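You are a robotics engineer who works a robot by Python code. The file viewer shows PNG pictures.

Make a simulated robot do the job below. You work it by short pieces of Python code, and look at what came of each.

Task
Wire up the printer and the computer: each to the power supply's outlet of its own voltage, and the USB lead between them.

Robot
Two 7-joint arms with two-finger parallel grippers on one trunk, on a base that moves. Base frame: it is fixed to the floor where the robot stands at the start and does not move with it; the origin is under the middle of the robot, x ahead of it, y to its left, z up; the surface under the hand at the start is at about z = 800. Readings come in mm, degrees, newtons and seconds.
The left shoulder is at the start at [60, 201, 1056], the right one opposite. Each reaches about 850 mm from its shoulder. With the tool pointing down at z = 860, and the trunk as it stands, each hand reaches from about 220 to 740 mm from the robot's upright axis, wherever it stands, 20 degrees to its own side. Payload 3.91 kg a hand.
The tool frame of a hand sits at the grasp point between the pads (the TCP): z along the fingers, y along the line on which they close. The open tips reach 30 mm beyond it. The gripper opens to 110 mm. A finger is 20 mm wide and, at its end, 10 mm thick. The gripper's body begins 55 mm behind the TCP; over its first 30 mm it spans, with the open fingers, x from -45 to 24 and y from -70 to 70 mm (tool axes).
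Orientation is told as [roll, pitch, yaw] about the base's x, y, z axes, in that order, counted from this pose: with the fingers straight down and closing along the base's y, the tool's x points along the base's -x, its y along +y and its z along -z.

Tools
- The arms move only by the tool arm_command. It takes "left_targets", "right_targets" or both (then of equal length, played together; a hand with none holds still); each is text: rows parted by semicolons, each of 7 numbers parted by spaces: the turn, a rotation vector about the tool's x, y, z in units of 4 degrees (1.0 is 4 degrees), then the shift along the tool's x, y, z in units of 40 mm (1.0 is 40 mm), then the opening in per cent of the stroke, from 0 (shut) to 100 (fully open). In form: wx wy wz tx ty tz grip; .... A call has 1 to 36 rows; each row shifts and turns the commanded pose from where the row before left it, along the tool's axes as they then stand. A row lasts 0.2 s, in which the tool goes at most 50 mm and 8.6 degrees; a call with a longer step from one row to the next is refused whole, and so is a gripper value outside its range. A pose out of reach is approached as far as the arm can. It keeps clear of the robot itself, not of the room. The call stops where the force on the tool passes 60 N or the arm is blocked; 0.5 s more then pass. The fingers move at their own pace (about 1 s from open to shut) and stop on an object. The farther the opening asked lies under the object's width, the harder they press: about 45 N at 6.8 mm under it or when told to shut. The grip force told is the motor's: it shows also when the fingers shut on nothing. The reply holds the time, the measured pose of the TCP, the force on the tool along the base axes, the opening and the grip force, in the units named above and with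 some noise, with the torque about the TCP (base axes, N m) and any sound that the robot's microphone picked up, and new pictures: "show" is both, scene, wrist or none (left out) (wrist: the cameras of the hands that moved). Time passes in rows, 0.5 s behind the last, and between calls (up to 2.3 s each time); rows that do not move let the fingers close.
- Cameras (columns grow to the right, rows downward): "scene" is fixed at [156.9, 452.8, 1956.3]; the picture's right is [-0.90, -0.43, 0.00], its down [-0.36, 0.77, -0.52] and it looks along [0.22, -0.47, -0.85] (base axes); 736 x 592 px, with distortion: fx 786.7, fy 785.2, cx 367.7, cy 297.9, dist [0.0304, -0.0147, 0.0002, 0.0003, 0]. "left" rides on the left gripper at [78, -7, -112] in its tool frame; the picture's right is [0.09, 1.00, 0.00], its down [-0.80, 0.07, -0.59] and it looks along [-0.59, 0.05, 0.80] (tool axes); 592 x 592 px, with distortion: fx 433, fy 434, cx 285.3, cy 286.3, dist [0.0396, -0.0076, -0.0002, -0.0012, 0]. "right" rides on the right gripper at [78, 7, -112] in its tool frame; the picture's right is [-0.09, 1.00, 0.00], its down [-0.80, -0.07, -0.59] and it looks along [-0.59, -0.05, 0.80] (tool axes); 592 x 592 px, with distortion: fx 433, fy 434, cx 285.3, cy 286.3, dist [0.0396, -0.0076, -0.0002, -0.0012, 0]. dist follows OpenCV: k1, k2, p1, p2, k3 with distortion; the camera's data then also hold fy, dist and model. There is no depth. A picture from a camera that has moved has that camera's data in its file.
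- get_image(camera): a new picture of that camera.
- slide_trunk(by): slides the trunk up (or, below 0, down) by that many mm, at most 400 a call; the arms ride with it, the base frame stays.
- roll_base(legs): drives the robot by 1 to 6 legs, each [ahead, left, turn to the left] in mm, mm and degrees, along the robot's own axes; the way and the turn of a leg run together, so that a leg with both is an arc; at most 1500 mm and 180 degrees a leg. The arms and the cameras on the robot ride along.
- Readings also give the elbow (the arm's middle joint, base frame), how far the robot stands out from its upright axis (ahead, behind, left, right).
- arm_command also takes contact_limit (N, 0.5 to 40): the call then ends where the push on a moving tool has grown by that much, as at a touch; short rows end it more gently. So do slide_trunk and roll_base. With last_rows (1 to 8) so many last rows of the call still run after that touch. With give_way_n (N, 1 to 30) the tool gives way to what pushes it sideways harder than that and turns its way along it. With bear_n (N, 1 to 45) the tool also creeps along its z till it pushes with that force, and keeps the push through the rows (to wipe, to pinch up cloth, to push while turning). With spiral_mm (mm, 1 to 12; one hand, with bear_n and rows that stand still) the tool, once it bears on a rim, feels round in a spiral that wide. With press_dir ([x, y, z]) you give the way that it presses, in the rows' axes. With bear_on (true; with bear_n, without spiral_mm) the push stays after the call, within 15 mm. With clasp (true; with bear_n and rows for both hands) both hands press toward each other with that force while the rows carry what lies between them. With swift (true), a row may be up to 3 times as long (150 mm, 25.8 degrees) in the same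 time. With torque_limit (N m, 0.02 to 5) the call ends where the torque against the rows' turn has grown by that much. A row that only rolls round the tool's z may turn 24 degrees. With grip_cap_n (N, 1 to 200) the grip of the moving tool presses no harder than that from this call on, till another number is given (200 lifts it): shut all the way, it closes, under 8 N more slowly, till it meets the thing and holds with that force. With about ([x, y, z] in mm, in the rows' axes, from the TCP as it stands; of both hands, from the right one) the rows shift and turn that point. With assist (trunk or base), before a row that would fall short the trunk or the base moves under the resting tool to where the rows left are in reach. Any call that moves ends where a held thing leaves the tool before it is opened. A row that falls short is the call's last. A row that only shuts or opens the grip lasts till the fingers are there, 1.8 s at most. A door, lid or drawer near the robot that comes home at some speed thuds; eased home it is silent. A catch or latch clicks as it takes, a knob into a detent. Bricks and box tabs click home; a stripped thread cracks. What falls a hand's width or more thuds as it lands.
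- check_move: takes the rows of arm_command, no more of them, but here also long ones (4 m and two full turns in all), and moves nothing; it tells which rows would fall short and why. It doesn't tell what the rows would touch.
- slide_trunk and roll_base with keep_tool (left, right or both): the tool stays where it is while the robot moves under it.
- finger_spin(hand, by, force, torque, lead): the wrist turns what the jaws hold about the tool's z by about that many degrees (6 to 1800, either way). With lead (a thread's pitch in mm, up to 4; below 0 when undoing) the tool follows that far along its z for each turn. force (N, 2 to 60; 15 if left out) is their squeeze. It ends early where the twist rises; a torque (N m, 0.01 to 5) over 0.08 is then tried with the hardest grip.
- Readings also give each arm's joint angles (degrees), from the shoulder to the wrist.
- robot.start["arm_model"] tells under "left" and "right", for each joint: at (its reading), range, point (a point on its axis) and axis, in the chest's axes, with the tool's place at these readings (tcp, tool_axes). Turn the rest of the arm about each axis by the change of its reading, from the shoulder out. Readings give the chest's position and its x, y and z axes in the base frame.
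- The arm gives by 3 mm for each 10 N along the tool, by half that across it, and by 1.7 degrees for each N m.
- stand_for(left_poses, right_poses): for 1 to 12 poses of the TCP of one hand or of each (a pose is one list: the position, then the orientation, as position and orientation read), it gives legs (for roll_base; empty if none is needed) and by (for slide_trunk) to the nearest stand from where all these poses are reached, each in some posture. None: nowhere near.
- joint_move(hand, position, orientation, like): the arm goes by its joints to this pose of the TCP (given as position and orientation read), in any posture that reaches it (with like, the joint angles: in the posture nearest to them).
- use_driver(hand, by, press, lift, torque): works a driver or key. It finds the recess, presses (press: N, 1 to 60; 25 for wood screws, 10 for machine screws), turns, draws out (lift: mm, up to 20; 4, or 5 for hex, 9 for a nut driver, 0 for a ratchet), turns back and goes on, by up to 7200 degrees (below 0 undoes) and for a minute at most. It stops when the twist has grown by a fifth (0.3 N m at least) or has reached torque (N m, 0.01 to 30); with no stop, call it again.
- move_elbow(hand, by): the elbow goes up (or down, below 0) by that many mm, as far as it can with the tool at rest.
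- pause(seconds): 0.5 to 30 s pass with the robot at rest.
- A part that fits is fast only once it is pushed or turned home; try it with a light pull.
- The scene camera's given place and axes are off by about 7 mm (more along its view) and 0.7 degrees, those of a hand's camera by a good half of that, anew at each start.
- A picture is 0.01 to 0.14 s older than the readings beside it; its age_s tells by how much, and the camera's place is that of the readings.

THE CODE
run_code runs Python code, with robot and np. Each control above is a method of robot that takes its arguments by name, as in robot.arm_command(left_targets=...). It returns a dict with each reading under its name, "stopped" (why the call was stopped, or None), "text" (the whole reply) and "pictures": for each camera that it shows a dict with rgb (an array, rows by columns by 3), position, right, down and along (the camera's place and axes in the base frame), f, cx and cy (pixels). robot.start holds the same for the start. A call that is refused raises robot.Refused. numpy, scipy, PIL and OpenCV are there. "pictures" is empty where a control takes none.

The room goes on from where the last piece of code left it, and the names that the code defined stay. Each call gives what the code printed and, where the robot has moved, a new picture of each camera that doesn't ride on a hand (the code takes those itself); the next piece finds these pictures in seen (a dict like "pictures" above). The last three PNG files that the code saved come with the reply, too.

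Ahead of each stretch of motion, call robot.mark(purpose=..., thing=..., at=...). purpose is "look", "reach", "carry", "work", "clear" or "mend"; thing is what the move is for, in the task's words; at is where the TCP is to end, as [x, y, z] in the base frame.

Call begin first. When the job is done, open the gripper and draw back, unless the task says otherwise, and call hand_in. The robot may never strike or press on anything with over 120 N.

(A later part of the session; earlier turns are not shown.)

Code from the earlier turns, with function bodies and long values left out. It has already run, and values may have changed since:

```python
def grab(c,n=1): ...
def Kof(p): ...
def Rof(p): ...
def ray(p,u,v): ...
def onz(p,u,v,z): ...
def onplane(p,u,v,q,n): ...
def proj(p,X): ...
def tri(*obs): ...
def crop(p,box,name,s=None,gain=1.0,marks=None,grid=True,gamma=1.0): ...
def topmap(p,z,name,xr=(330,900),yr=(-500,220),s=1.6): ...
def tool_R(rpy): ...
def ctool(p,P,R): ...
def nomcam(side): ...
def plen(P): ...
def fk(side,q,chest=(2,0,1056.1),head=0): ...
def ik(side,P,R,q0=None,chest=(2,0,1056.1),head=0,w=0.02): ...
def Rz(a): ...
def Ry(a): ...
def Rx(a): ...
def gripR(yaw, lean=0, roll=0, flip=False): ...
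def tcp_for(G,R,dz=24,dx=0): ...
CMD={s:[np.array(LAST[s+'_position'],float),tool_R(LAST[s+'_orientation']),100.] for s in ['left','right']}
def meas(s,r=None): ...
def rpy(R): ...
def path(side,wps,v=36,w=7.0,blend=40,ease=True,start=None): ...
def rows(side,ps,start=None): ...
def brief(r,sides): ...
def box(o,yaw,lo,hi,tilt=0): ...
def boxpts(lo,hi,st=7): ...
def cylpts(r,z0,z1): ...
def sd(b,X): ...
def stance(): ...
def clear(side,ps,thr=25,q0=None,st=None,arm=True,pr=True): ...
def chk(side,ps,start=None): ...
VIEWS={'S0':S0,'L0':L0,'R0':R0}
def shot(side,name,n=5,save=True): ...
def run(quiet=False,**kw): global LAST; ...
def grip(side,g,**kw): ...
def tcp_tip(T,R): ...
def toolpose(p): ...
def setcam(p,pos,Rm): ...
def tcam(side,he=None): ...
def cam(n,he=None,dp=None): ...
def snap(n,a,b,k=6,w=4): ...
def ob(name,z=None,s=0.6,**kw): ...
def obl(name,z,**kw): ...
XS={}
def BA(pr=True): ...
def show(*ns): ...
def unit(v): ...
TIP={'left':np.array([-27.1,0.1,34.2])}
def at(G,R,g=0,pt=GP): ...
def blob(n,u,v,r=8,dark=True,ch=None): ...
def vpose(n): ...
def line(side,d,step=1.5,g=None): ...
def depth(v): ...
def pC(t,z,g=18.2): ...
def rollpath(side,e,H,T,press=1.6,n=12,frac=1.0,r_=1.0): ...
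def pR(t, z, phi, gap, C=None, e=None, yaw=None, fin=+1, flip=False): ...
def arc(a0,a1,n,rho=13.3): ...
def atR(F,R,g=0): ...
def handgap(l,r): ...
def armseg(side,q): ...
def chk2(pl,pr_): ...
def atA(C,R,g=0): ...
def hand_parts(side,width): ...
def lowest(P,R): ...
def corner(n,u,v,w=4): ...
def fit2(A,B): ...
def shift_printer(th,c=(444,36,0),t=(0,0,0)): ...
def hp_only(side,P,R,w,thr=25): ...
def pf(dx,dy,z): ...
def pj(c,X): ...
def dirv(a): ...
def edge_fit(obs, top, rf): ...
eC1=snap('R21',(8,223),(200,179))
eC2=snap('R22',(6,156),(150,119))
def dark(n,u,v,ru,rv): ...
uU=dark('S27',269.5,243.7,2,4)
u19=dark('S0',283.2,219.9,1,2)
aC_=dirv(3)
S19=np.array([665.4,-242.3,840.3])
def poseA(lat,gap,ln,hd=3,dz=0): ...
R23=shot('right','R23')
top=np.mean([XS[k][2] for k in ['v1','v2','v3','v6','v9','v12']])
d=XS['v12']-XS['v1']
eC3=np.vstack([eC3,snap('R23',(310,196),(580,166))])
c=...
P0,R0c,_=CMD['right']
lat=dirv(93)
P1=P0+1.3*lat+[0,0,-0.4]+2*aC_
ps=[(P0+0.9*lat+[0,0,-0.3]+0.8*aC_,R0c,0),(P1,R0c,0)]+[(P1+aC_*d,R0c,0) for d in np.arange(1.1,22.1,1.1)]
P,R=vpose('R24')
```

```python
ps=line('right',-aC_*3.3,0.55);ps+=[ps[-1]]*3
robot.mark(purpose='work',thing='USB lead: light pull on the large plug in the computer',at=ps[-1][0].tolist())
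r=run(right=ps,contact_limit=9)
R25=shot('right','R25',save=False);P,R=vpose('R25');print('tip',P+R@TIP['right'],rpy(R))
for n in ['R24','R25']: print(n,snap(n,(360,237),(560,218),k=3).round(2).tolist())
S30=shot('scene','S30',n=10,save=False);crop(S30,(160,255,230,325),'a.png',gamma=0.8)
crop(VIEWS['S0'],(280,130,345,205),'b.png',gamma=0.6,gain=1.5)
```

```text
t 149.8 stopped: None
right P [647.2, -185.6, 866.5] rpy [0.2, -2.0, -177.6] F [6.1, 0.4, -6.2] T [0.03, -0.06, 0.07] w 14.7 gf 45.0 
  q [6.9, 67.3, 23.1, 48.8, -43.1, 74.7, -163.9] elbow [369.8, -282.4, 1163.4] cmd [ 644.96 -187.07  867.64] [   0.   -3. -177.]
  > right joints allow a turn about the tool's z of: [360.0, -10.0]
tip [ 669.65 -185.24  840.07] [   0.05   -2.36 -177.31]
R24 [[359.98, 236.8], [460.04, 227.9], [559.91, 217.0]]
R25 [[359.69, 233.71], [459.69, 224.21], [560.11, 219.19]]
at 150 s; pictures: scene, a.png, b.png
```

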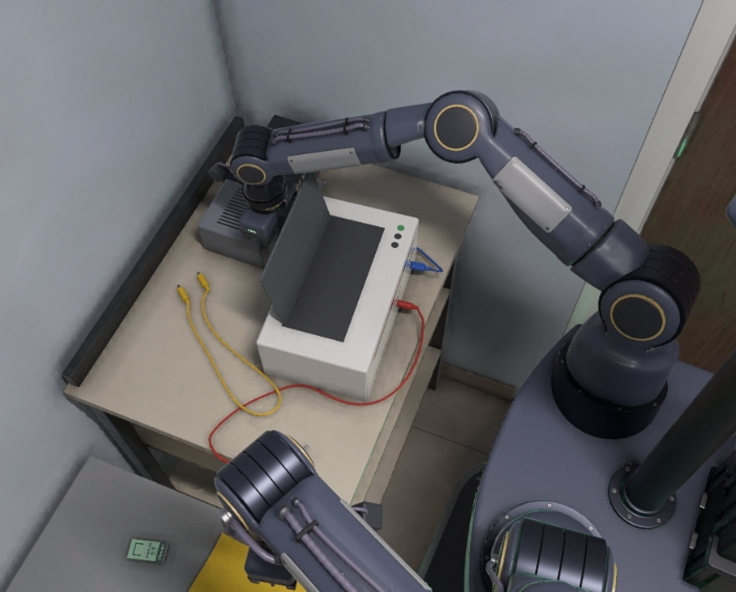

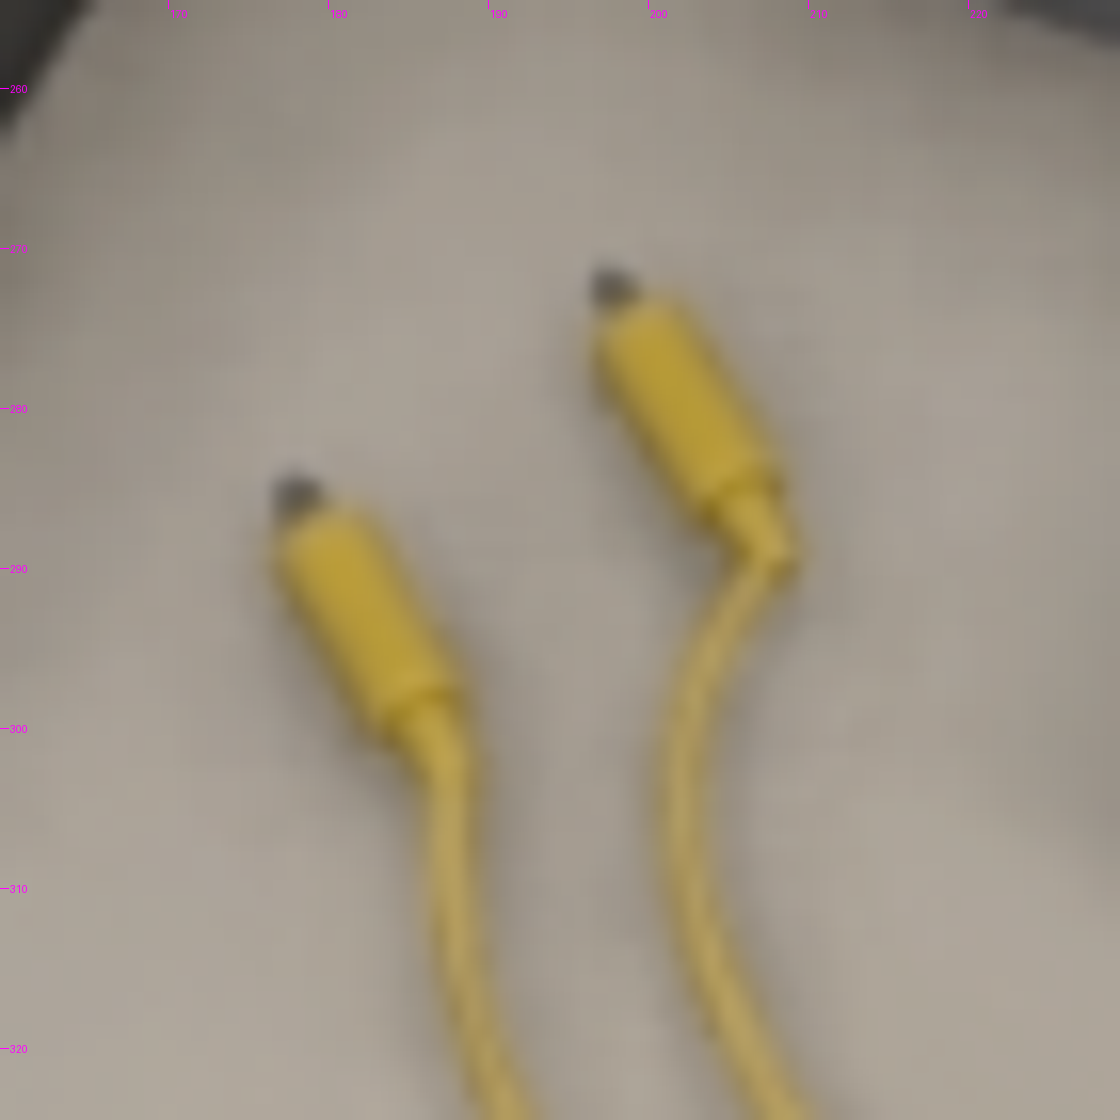

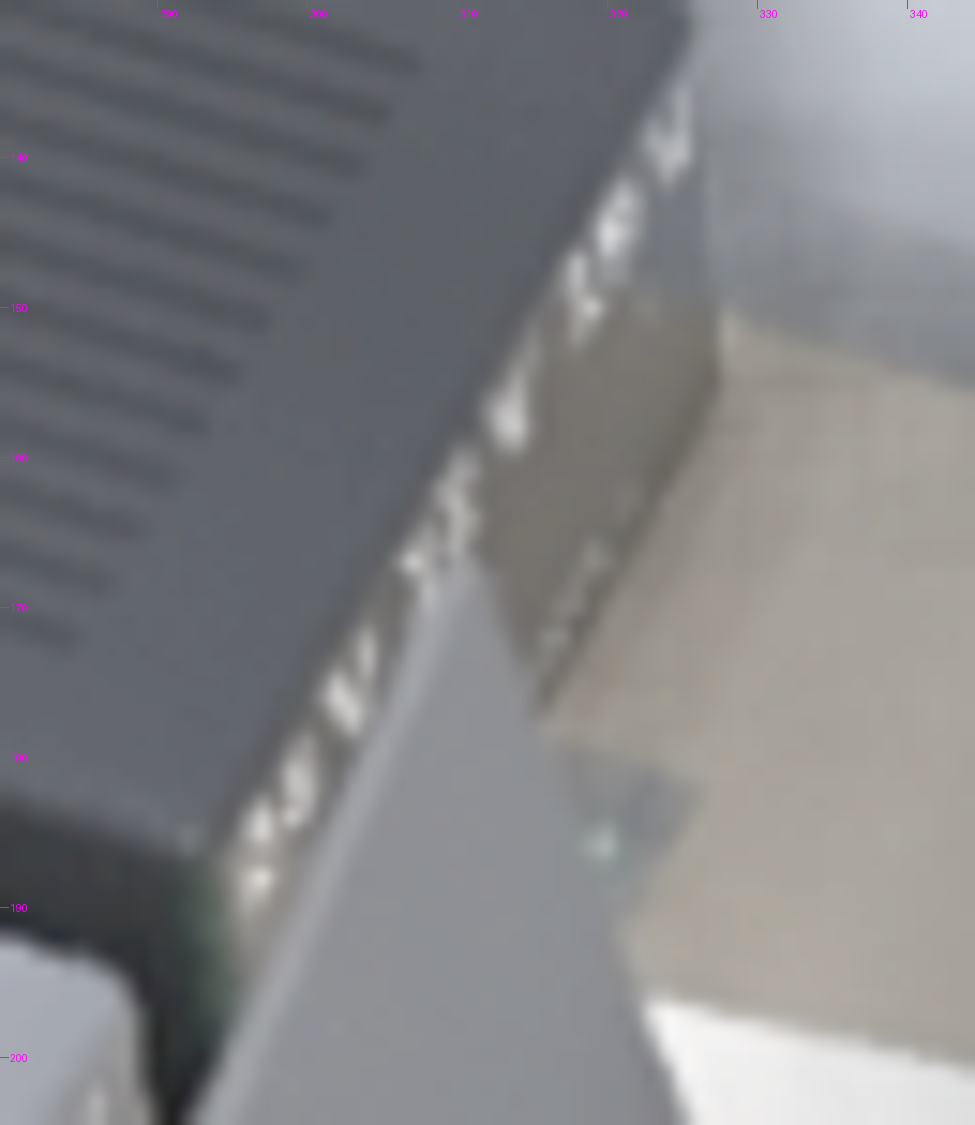

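```python
c=cam('S30')
def plugS(c,tip,front,rear,rel):
    X=[onz(c,*uv,806) for uv in (tip,front,rear,rel)];d=X[0]-X[3];print(np.array(X).round(1).tolist(),'head',np.degrees(np.arctan2(d[1],d[0])).round(1),'len',np.linalg.norm(d).round(1),np.linalg.norm(X[1]-X[2]).round(1));return X,np.degrees(np.arctan2(d[1],d[0]))
Y1,h1=plugS(c,(197.1,271.4),(199.2,274.9),(205.9,286),(208.3,290.1));Y2,h2=plugS(c,(177.4,284.4),(179.6,288),(186.1,299),(188.2,303))
c26=cam('S26');crop(c26,(275,430,325,480),'a.png')
SP19=np.array([674.5,-415.5,840.3]);SP24=np.array([668.9,-318.5,840.3])
def plugpose(T,hd,ln,rl=0,back=25.6):
    R=gripR(hd,ln,rl);G=T-back*dirv(hd);return G-R@np.array([0,0,24.])
def stanceof(th,d):
    a=np.radians(th);ch=np.array([d*np.sin(a)/a,d*(1-np.cos(a))/a,1056.5]) if th else np.array([d,0,1056.5]);return ch,th
for th,d in [(12,45),(16,42),(20,40),(25,35)]:
    st=stanceof(th,d);print('---',th,d,st)
    for nm,P,R in [('Y1',plugpose(Y1[0],h1,2),gripR(h1,2)),('C19',plugpose(S19-4*aC_,3,2,15),gripR(3,2,15)),('Y2',plugpose(Y2[0],h2,-15),gripR(h2,-15)),('P19',plugpose(SP19-4*aC_,3.3,-15,-22),gripR(3.3,-15,-22)),('P19in',plugpose(SP19+11*aC_,3.3,-15,-22),gripR(3.3,-15,-22)),('P24',plugpose(SP24-4*aC_,3.3,-10),gripR(3.3,-10))]:
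        res,q=clear('right',[(P,R,11)],st=st,q0=[5,55,20,65,-35,65,20],pr=False,thr=20);_,e=ik('right',P,R,q,*st);print(nm,P,q.round(),round(e,1),{k:v[0] for k,v in res.items() if k[1]!='table'})
```

```text
[[763.7, -100.3, 806.0], [756.5, -95.6, 806.0], [733.9, -80.7, 806.0], [725.7, -75.2, 806.0]] head -33.5 len 45.5 27.1
[[780.4, -62.8, 806.0], [773.0, -58.1, 806.0], [750.8, -43.7, 806.0], [743.3, -38.3, 806.0]] head -33.3 len 44.4 26.4
--- 12 45 (array([  44.67,    4.7 , 1056.5 ]), 12)
Y1 [743.05 -86.66 829.99] [  8.  72.  11.  39. -31.  72.  52.] 0.0 {('body', 'comp'): 5.1, ('side', 'comp'): 17.1}
C19 [ 637.   -250.    863.47] [ 38.  48.  23.  74. -25.  61.  -1.] 0.0 {('fing', 'comp'): 17.3, ('body', 'printer'): 12.3}
Y2 [753.81 -45.28 829.18] [ -2.  70.   2.  50. -40.  57.  68.] 0.0 {}
P19 [ 638.25 -408.87  861.79] [ 28.  39.  -4.  89. -60.  31.  21.] 0.0 {('fing', 'psu'): 18.3}
P19in [ 653.23 -408.09  861.79] [ 28.  41.  -2.  85. -59.  33.  19.] 0.0 {('fing', 'psu'): 3.3}
P24 [ 635.19 -320.42  863.94] [ 37.  40.  15.  85. -36.  42.   4.] 0.0 {('fing', 'psu'): 18.7, ('body', 'printer'): 0.6}
--- 16 42 (array([  41.46,    5.83, 1056.5 ]), 16)
Y1 [743.05 -86.66 829.99] [ 12.  68.  10.  44. -30.  69.  52.] 0.0 {('body', 'comp'): 5.1, ('side', 'comp'): 17.1}
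C19 [ 637.   -250.    863.47] [ 43.  45.  23.  76. -23.  59.  -3.] 0.0 {('fing', 'comp'): 17.3, ('body', 'printer'): 12.3}
Y2 [753.81 -45.28 829.18] [  1.  67.  -0.  54. -39.  54.  68.] 0.0 {}
P19 [ 638.25 -408.87  861.79] [ 32.  37.  -5.  90. -59.  29.  19.] 0.0 {('fing', 'psu'): 18.3}
P19in [ 653.23 -408.09  861.79] [ 33.  38.  -4.  87. -57.  31.  18.] 0.0 {('fing', 'psu'): 3.3}
P24 [ 635.19 -320.42  863.94] [ 42.  37.  14.  87. -34.  41.   2.] 0.0 {('fing', 'psu'): 18.7, ('body', 'printer'): 0.6}
--- 20 40 (array([  39.19,    6.91, 1056.5 ]), 20)
Y1 [743.05 -86.66 829.99] [ 16.  64.   9.  49. -29.  66.  52.] 0.0 {('body', 'comp'): 5.1, ('side', 'comp'): 17.1}
C19 [ 637.   -250.    863.47] [ 48.  42.  22.  78. -21.  58.  -5.] 0.0 {('fing', 'comp'): 17.3, ('body', 'printer'): 12.3}
Y2 [753.81 -45.28 829.18] [  5.  63.  -2.  59. -38.  51.  69.] 0.0 {}
P19 [ 638.25 -408.87  861.79] [ 37.  35.  -7.  92. -57.  27.  17.] 0.0 {('fing', 'psu'): 18.3}
P19in [ 653.23 -408.09  861.79] [ 37.  36.  -5.  88. -56.  29.  16.] 0.0 {('fing', 'psu'): 3.3}
P24 [ 635.19 -320.42  863.94] [ 48.  35.  14.  89. -32.  39.  -1.] 0.0 {('fing', 'psu'): 18.7, ('body', 'printer'): 0.6}
--- 25 35 (array([  33.9 ,    7.52, 1056.5 ]), 25)
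Y1 [743.05 -86.66 829.99] [ 22.  60.   7.  54. -27.  64.  52.] 0.0 {('body', 'comp'): 5.1, ('side', 'comp'): 17.1}
C19 [ 637.   -250.    863.47] [ 54.  40.  21.  80. -18.  57.  -8.] 0.0 {('fing', 'comp'): 17.3, ('body', 'printer'): 12.3}
Y2 [753.81 -45.28 829.18] [ 10.  59.  -4.  63. -37.  49.  69.] 0.0 {}
P19 [ 638.25 -408.87  861.79] [ 43.  33.  -8.  92. -54.  24.  14.] 0.0 {('fing', 'psu'): 18.3}
P19in [ 653.23 -408.09  861.79] [ 43.  34.  -6.  89. -53.  26.  13.] 0.0 {('fing', 'psu'): 3.3}
P24 [ 635.19 -320.42  863.94] [ 54.  32.  13.  90. -28.  38.  -5.] 0.0 {('fing', 'psu'): 18.7, ('body', 'printer'): 0.6}
at 150 s; pictures: a.png
```

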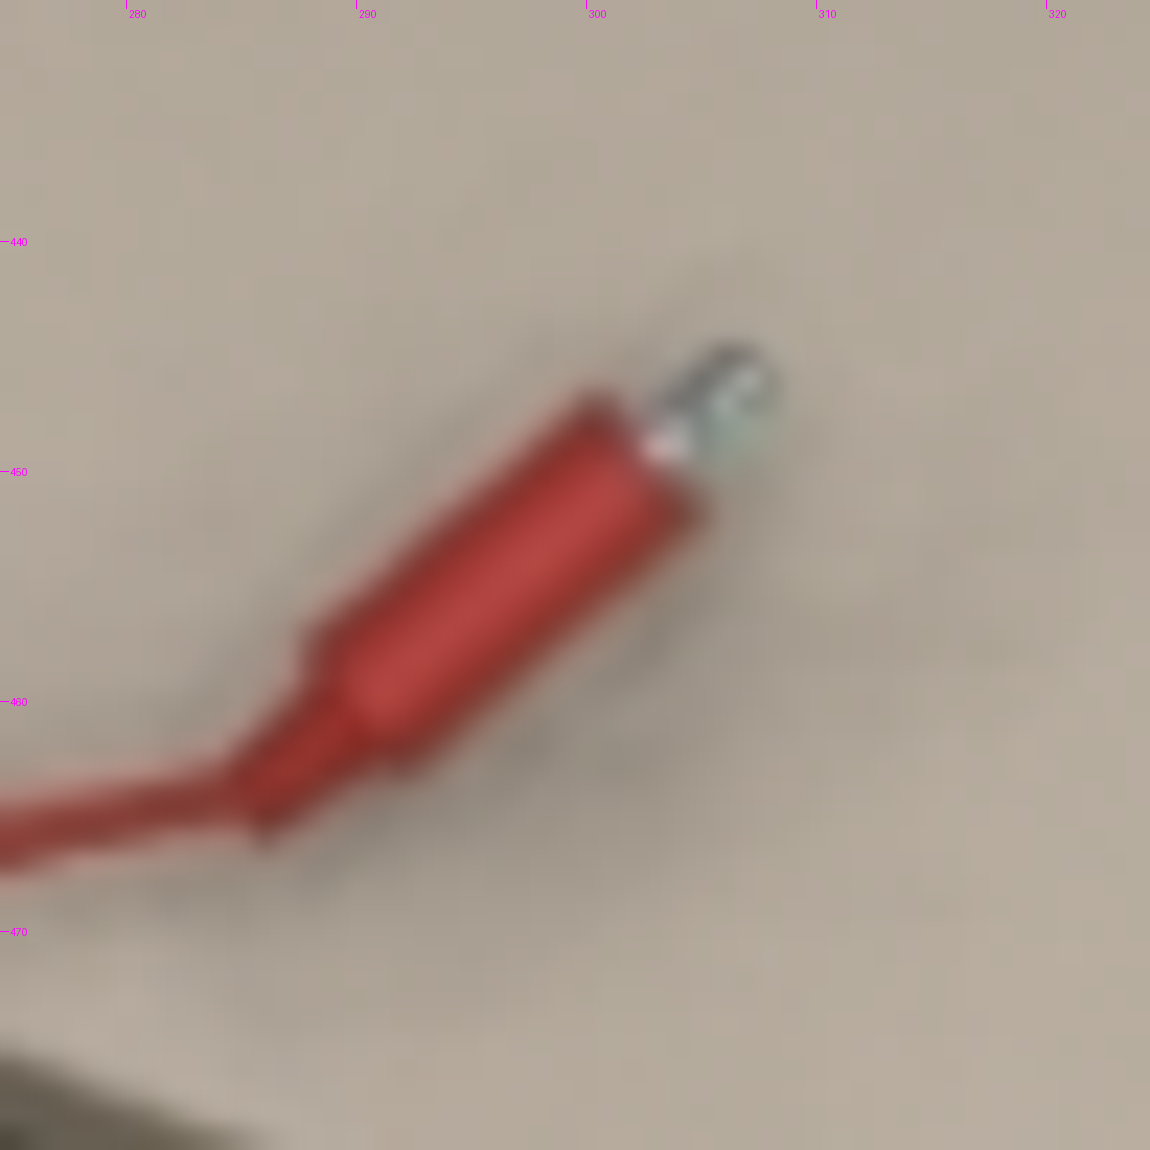

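```python
P0,R0c,_=CMD['right'];Pa=P0+1.7*aC_+[0,0,-0.4]
pr=path('right',[(Pa+[0,0,48],R0c,24),(Pa+[10,3,95],gripR(-5,2,0,True),27),(Pa+[14,8,130],gripR(-50,0,0,True),27)],start=(Pa,R0c,24),v=28,blend=22)
clear('right',pr);chk('right',[(Pa,R0c,0),(Pa,R0c,24)]+pr)
robot.mark(purpose='clear',thing='USB lead (large plug, seated in the computer)',at=pr[-1][0].tolist())
r=run(right=[(Pa,R0c,0),(Pa,R0c,24)]+pr)
R26=shot('right','R26')
```

```text
11 rows; clear: {('fing', 'comp'): (5.4, 0), ('side', 'support'): (15.0, 1), ('wrist', 'support'): (23.4, 1), ('body', 'support'): (16.8, 7)} 
  q_end [  -1.   61.   18.   36.  -36.   88. -117.] ikerr 0.0
check: every row is in reach
t 153.2 stopped: None
right P [659.5, -178.2, 998.6] rpy [-0.4, 0.4, 129.6] F [-1.0, 0.9, 0.1] T [0.03, -0.05, -0.01] w 29.8 gf 0.0 
  q [-1.5, 59.9, 17.1, 38.4, -34.6, 86.9, -115.9] elbow [349.2, -252.5, 1216.7] cmd [ 660.66 -178.98  997.24] [  0.   0. 130.]
  > right joints allow a turn about the tool's z of: [300.0, -60.0]
at 153 s; pictures: scene, R26.png
```

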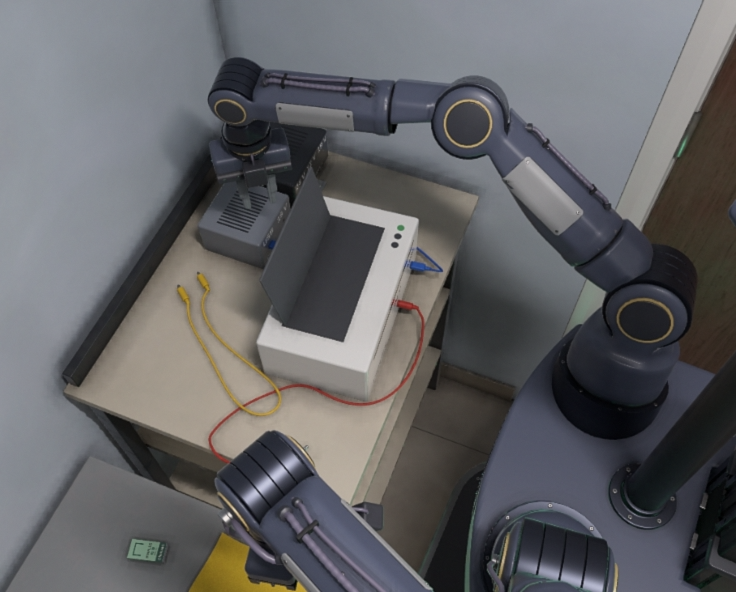

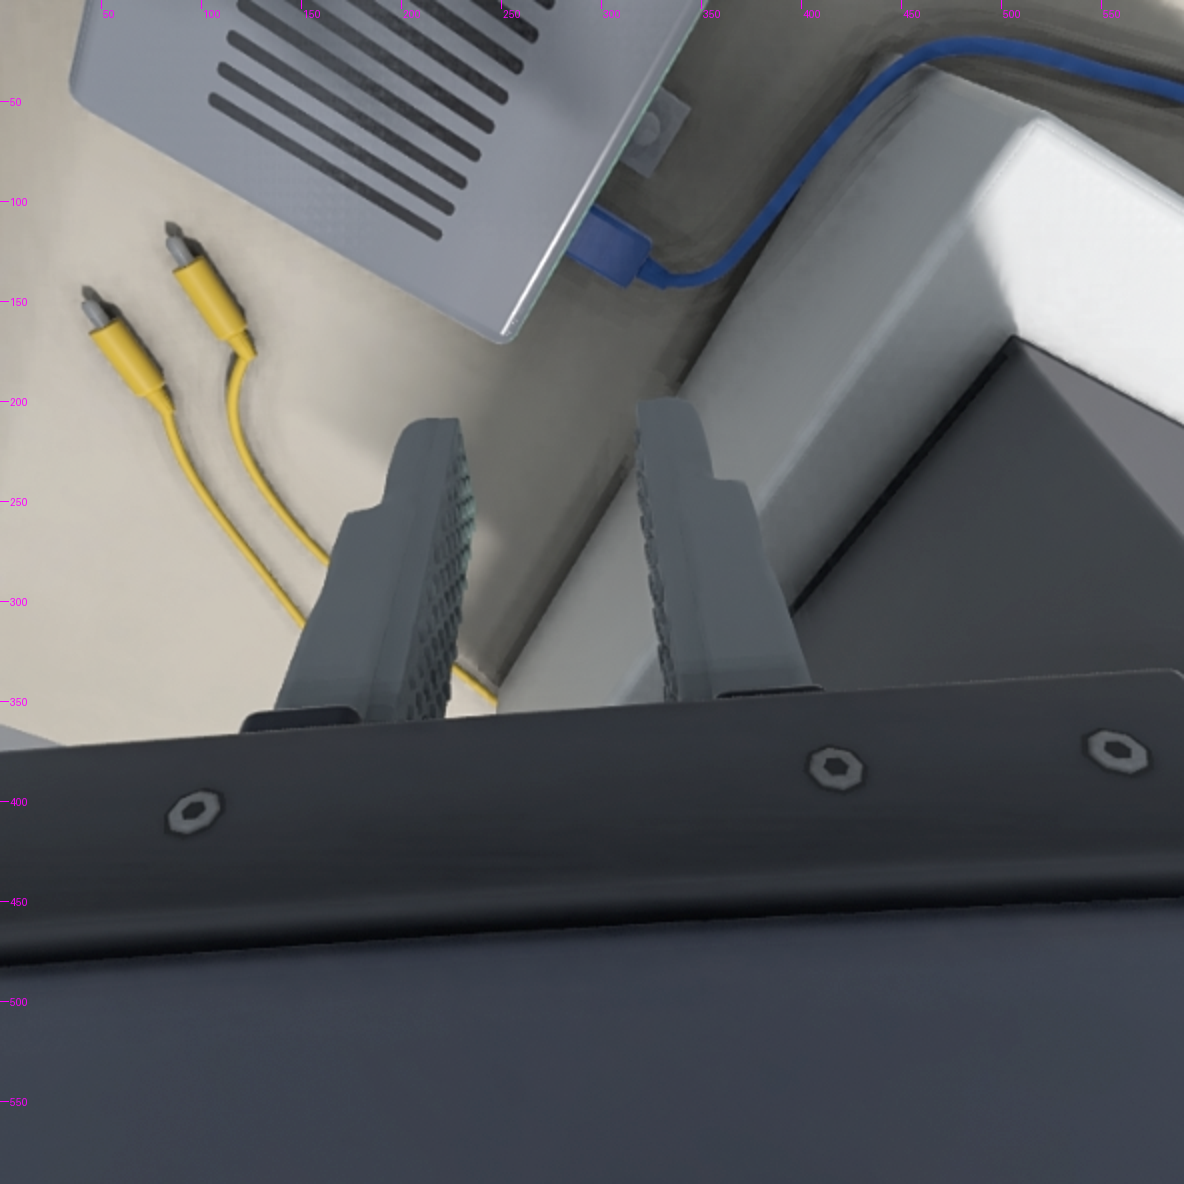

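```python
crop(R26,(25,100,145,220),'a.png')
robot.mark(purpose='reach',thing='yellow power lead (for the computer)',at=CMD['right'][0].tolist())
r=robot.roll_base(legs=[[40,0,17]],keep_tool='right');LAST=r
print(r['text'])
```

```text
clock: 156.7
left_position: [269.0, 389.5, 1084.9]
left_orientation: [0.7, 0.9, 32.6]
left_contact_force: [0.1, -0.1, -0.1]
left_wrist_torque: [-0.01, -0.03, -0.02]
left_gripper_width: 27.0
left_grasp_force: 0.0
left_joint angles: [-81.4, -17.8, -68.3, 110.0, -36.2, 85.1, 36.1]
left_elbow: [-38.5, 411.1, 1322.2]
right_position: [661.5, -174.6, 998.4]
right_orientation: [-0.4, 0.5, 129.6]
right_contact_force: [0.4, 0.2, -0.8]
right_wrist_torque: [0.0, 0.02, -0.02]
right_gripper_width: 29.8
right_grasp_force: 0.1
right_joint angles: [19.9, 34.0, 14.1, 73.3, -29.4, 72.0, -112.0]
right_elbow: [372.0, -267.1, 1296.3]
trunk travel left (down, up): [-500.0, 90.0]
robot x, y, heading: [42.2, 3.8, 17.2]
stands out: [600.0, 287.0, 485.0, 457.0]
chest position: [41.1, 6.9, 1055.5]
chest axes: [[0.9553, 0.2958, -0.0016], [-0.2958, 0.9553, 0.0], [0.0015, 0.0005, 1.0]]
at 157 s; pictures: scene, a.png
```

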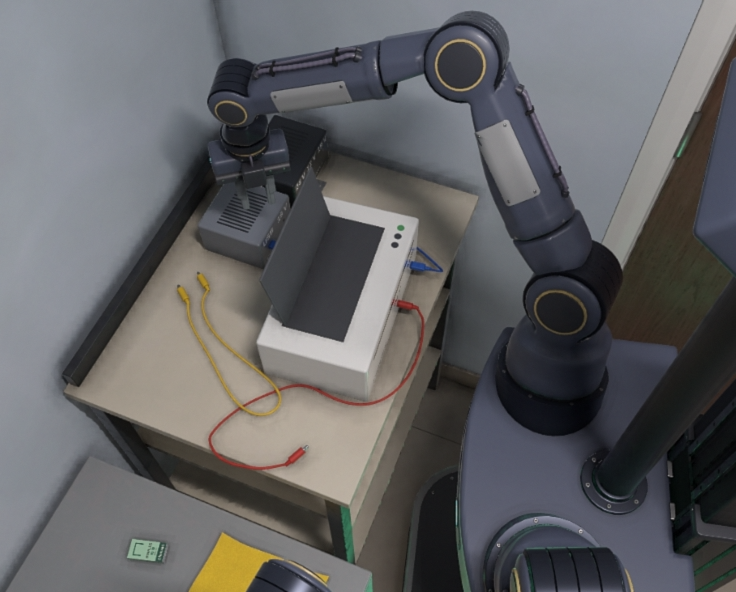

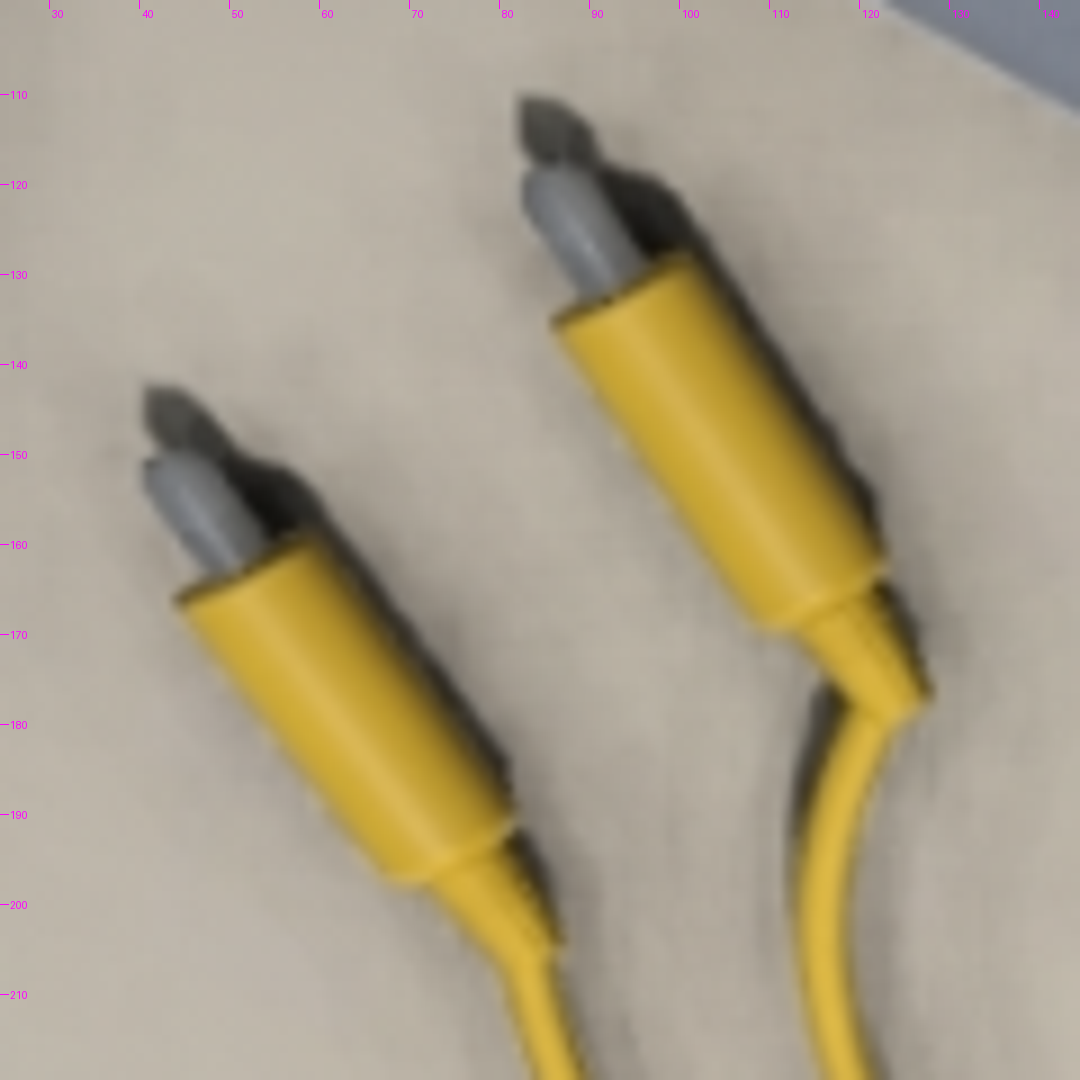

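```python
P26,_=vpose('R26')
R27=shot('right','R27',n=8,save=False);P27,R27_=vpose('R27');print(P26,P27,rpy(R27_))
CMD['right'][0]=CMD['right'][0]+(P27-P26);CMD['left']=[np.array([267.5,390.,1080]),gripR(32.2),24]
for n in ['R26','R27']:
    c=cam(n);print(n,[pj(c,XS[k]).round(1) for k in ['v12','v9']])
crop(R27,(180,30,300,150),'a.png',marks=[pj(cam('R27'),XS[k]) for k in ['v12','v9','v6']]);crop(R26,(180,30,300,150),'b.png',marks=[pj(cam('R26'),XS[k]) for k in ['v12','v9','v6']])
c=cam('R26')
Y1r,h1r=plugS(c,(85,118.3),(93.8,131.5),(115.8,166),(125,178.5));Y2r,h2r=plugS(c,(43.3,150),(52,162.5),(74.8,194.5),(83.5,206))
```

```text
[ 659.36 -178.79  998.05] [ 660.67 -176.9   997.75] [ -0.34   0.31 129.79]
R26 [array([220.1, 117.7]), array([239.3,  78. ])]
R27 [array([224.2, 116.4]), array([243.6,  76.6])]
[[761.3, -98.7, 806.0], [753.6, -93.6, 806.0], [732.7, -79.0, 806.0], [723.8, -73.8, 806.0]] head -33.6 len 45.0 25.5
[[777.6, -61.5, 806.0], [770.1, -56.0, 806.0], [749.3, -41.0, 806.0], [741.0, -35.5, 806.0]] head -35.4 len 44.9 25.6
at 157 s; pictures: a.png, b.png
```

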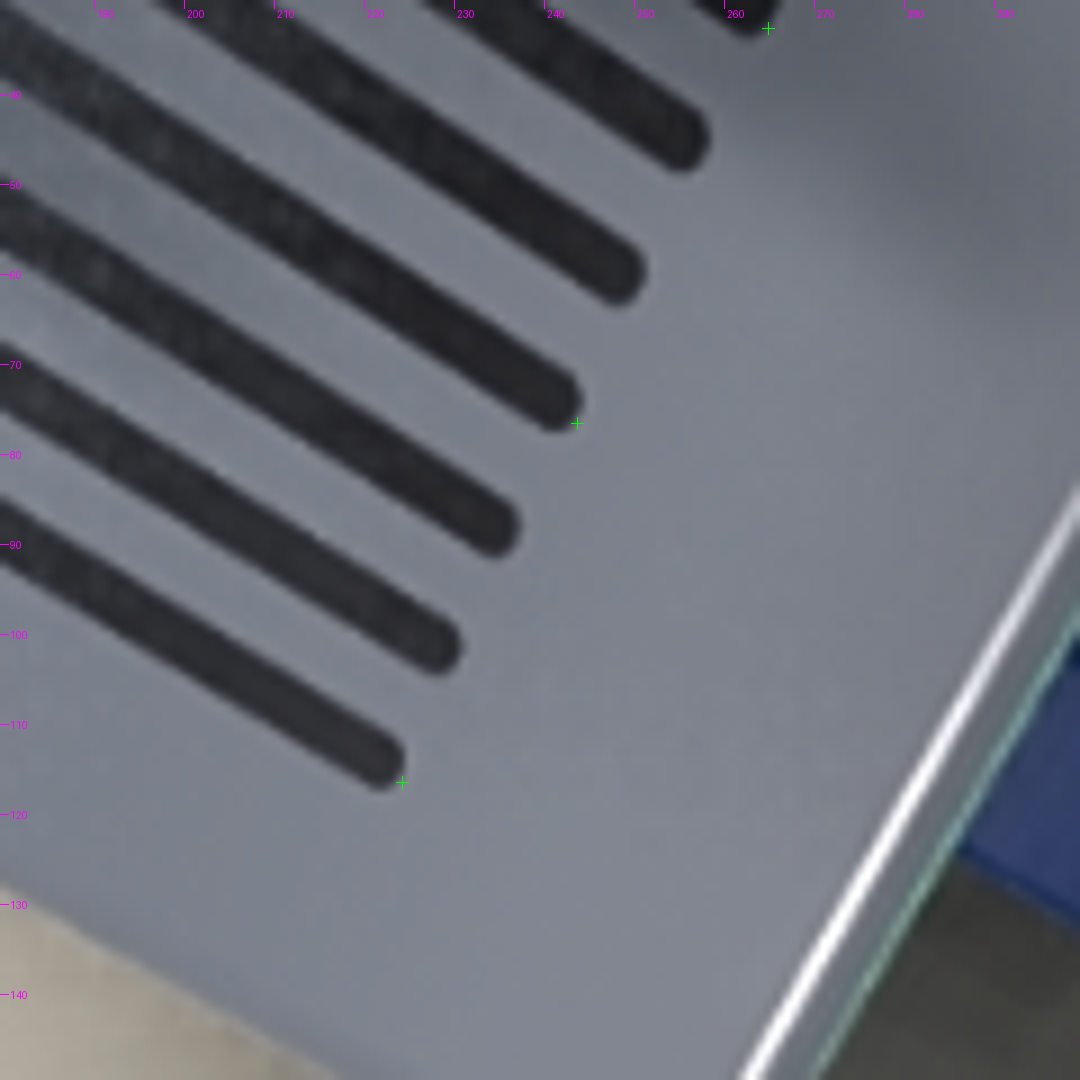

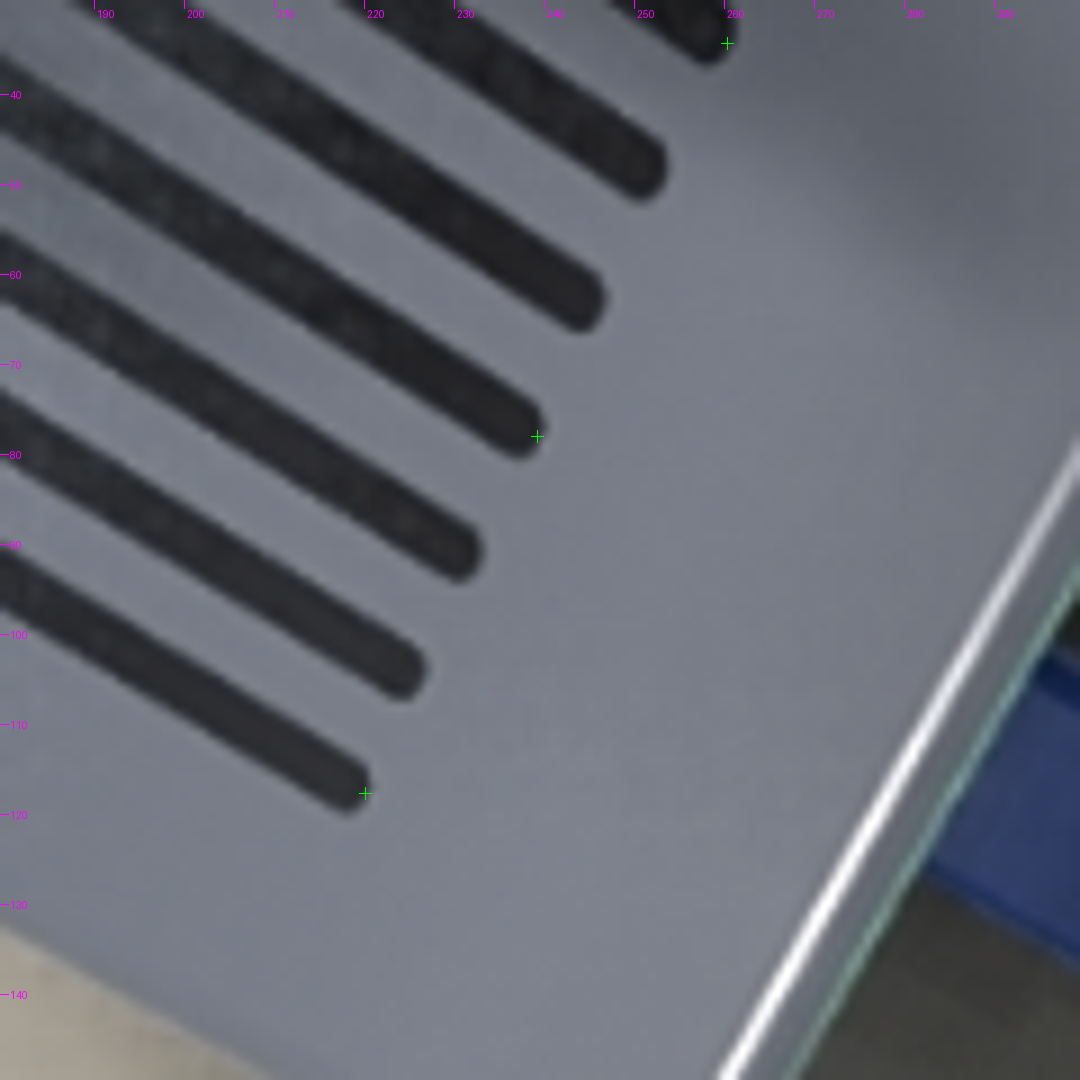

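```python
offR=np.array([-1.0,0.3,0.6])
hY=-33.6;FY=np.array([754.6,-94.3,806.]);GY=FY-14.5*dirv(hY);RY=gripR(hY,0)
Pg=np.array([GY[0],GY[1],830.3])
ps=path('right',[(np.array([700,-135,985.]),gripR(70),27),(np.array([728,-92,945.]),gripR(5),27),(Pg+[-3,2,50]-offR,RY,27)],v=30,w=8.2,blend=18)
clear('right',ps);chk('right',ps)
robot.mark(purpose='reach',thing='yellow power lead: plug for the computer',at=Pg.tolist())
r=run(right=ps)
R28=shot('right','R28');print(vpose('R28')[0],rpy(vpose('R28')[1]))
```

```text
21 rows; clear: {} 
  q_end [  1.  62. -16.  49.  -6.  67.  44.] ikerr 0.0
check: every row is in reach
t 161.3 stopped: None
right P [741.1, -81.9, 881.7] rpy [0.3, -0.6, -34.0] F [-0.3, -0.5, 0.1] T [0.0, 0.01, 0.0] w 29.8 gf 0.2 
  q [0.4, 60.9, -16.9, 50.3, -5.9, 66.3, 45.0] elbow [460.8, -135.6, 1209.5] cmd [740.52 -84.58 879.7 ] [  0.    0.  -33.6]
  > right joints allow a turn about the tool's z of: [140.0, -230.0]
[741.08 -84.01 880.38] [  0.12  -0.43 -33.8 ]
at 161 s; pictures: scene, R28.png
```

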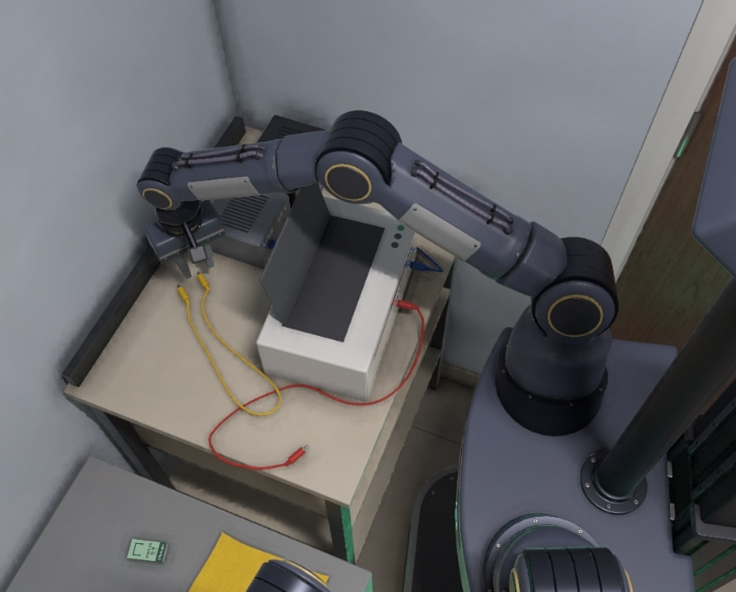

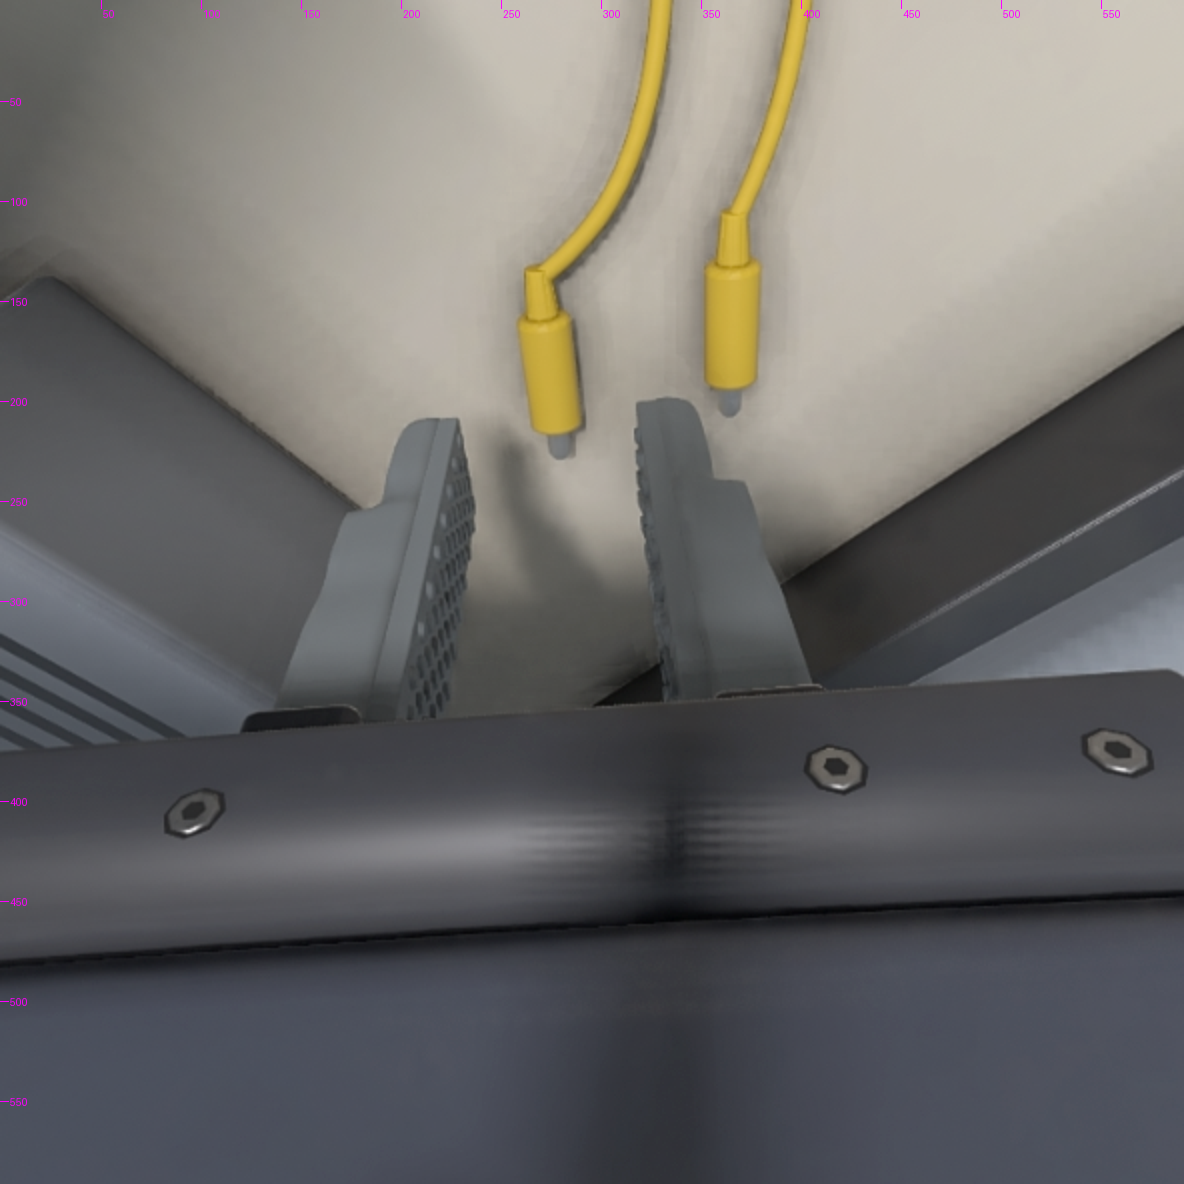

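```python
c=cam('R28')
def barrel_marks(c,F,hd,L=26.4):
    a=dirv(hd);F=np.array(F,float);return [pj(c,F+[0,0,5.85]),pj(c,F-L*a+[0,0,5.85]),pj(c,F-L*a-[0,0,3]),pj(c,F+10.6*a),pj(c,F-(L+10.7)*a)]
crop(R28,(235,95,395,245),'a.png',marks=barrel_marks(c,FY,hY)+barrel_marks(c,[771.3,-56.9,806],-34.5))
def sides(n,l,r_):
    c=cam(n);A=snap(n,*l,k=4);B=snap(n,*r_,k=4);M=[(onz(c,*a,805.9)+onz(c,*b,805.9))/2 for a,b in zip(A,B)];d=M[-1]-M[0]
    print('axis',np.round(M,1).tolist(),'head',np.degrees(np.arctan2(d[1],d[0])).round(1),'w',np.linalg.norm(onz(c,*A[1],805.9)-onz(c,*B[1],805.9)).round(1));return np.array(M)
M1=sides('R28',((259.5,168),(265,208)),((286,166),(290,206)));M2=sides('R28',((352,140),(352,185)),((379.5,140),(377.5,185)))
print('front top',onz(c,277.7,216.3,811.7),'rear top',onz(c,272,161,811.7),'| Y2',onz(c,364.5,194,811.7),onz(c,366,135,811.7))
```

```text
axis [[737.6, -82.7, 805.9], [742.7, -86.1, 805.9], [748.2, -89.6, 805.9], [753.8, -93.3, 805.9]] head -33.4 w 13.1
axis [[753.6, -44.9, 805.9], [759.2, -48.3, 805.9], [764.6, -52.2, 805.9], [770.5, -56.2, 805.9]] head -33.8 w 11.6
front top [754.96 -94.72 811.7 ] rear top [733.5  -79.95 811.7 ] | Y2 [771.12 -57.94 811.7 ] [749.66 -43.42 811.7 ]
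at 161 s; pictures: a.png
```

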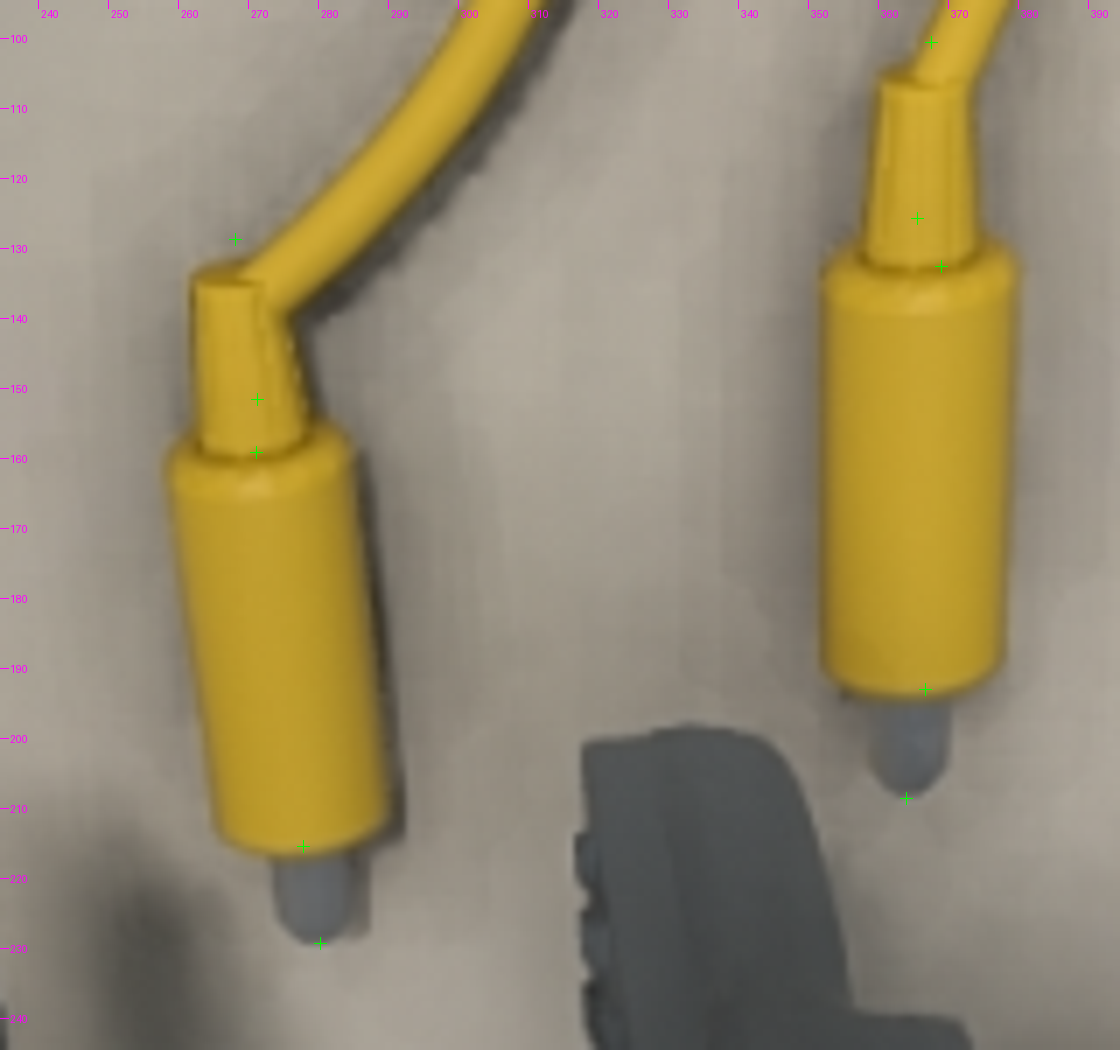

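```python
offR=vpose('R28')[0]-CMD['right'][0];print(offR)
FY=np.array([754.85,-94.6,806.]);GY=FY-14.5*dirv(hY);Pg=np.array([GY[0],GY[1],830.4])-offR;RY=gripR(hY+0.2,0.3)
ps=path('right',[(Pg+[0,0,18],RY,24),(Pg,RY,22)],v=15,blend=10)
r=run(right=ps+[ps[-1]],quiet=True);print(r['right_position'],r['right_contact_force'],r['stopped'])
if abs(r['right_contact_force'][2])<8 and not r['stopped']:
    r=run(right=[(ps[-1][0],RY,0)])
R29=shot('right','R29',save=False);crop(R29,(205,140,345,320),'a.png',gamma=0.8);print(vpose('R29')[0],rpy(vpose('R29')[1]))
```

```text
[0.55 0.56 0.68]
[744.0, -86.4, 832.4] [0.6, 0.0, -0.9] None
t 163.2 stopped: None
right P [743.7, -86.2, 832.4] rpy [0.0, -0.3, -34.1] F [0.2, -0.4, -0.5] T [-0.03, 0.0, 0.02] w 10.0 gf 45.1 
  q [2.6, 65.5, -16.6, 49.7, -5.5, 62.2, 44.3] elbow [468.3, -134.0, 1182.7] cmd [742.22 -87.14 829.72] [  0.    0.3 -33.4]
  > right joints allow a turn about the tool's z of: [140.0, -230.0]
[742.36 -86.94 831.27] [ -0.03  -0.1  -33.74]
at 163 s; pictures: scene, a.png
```

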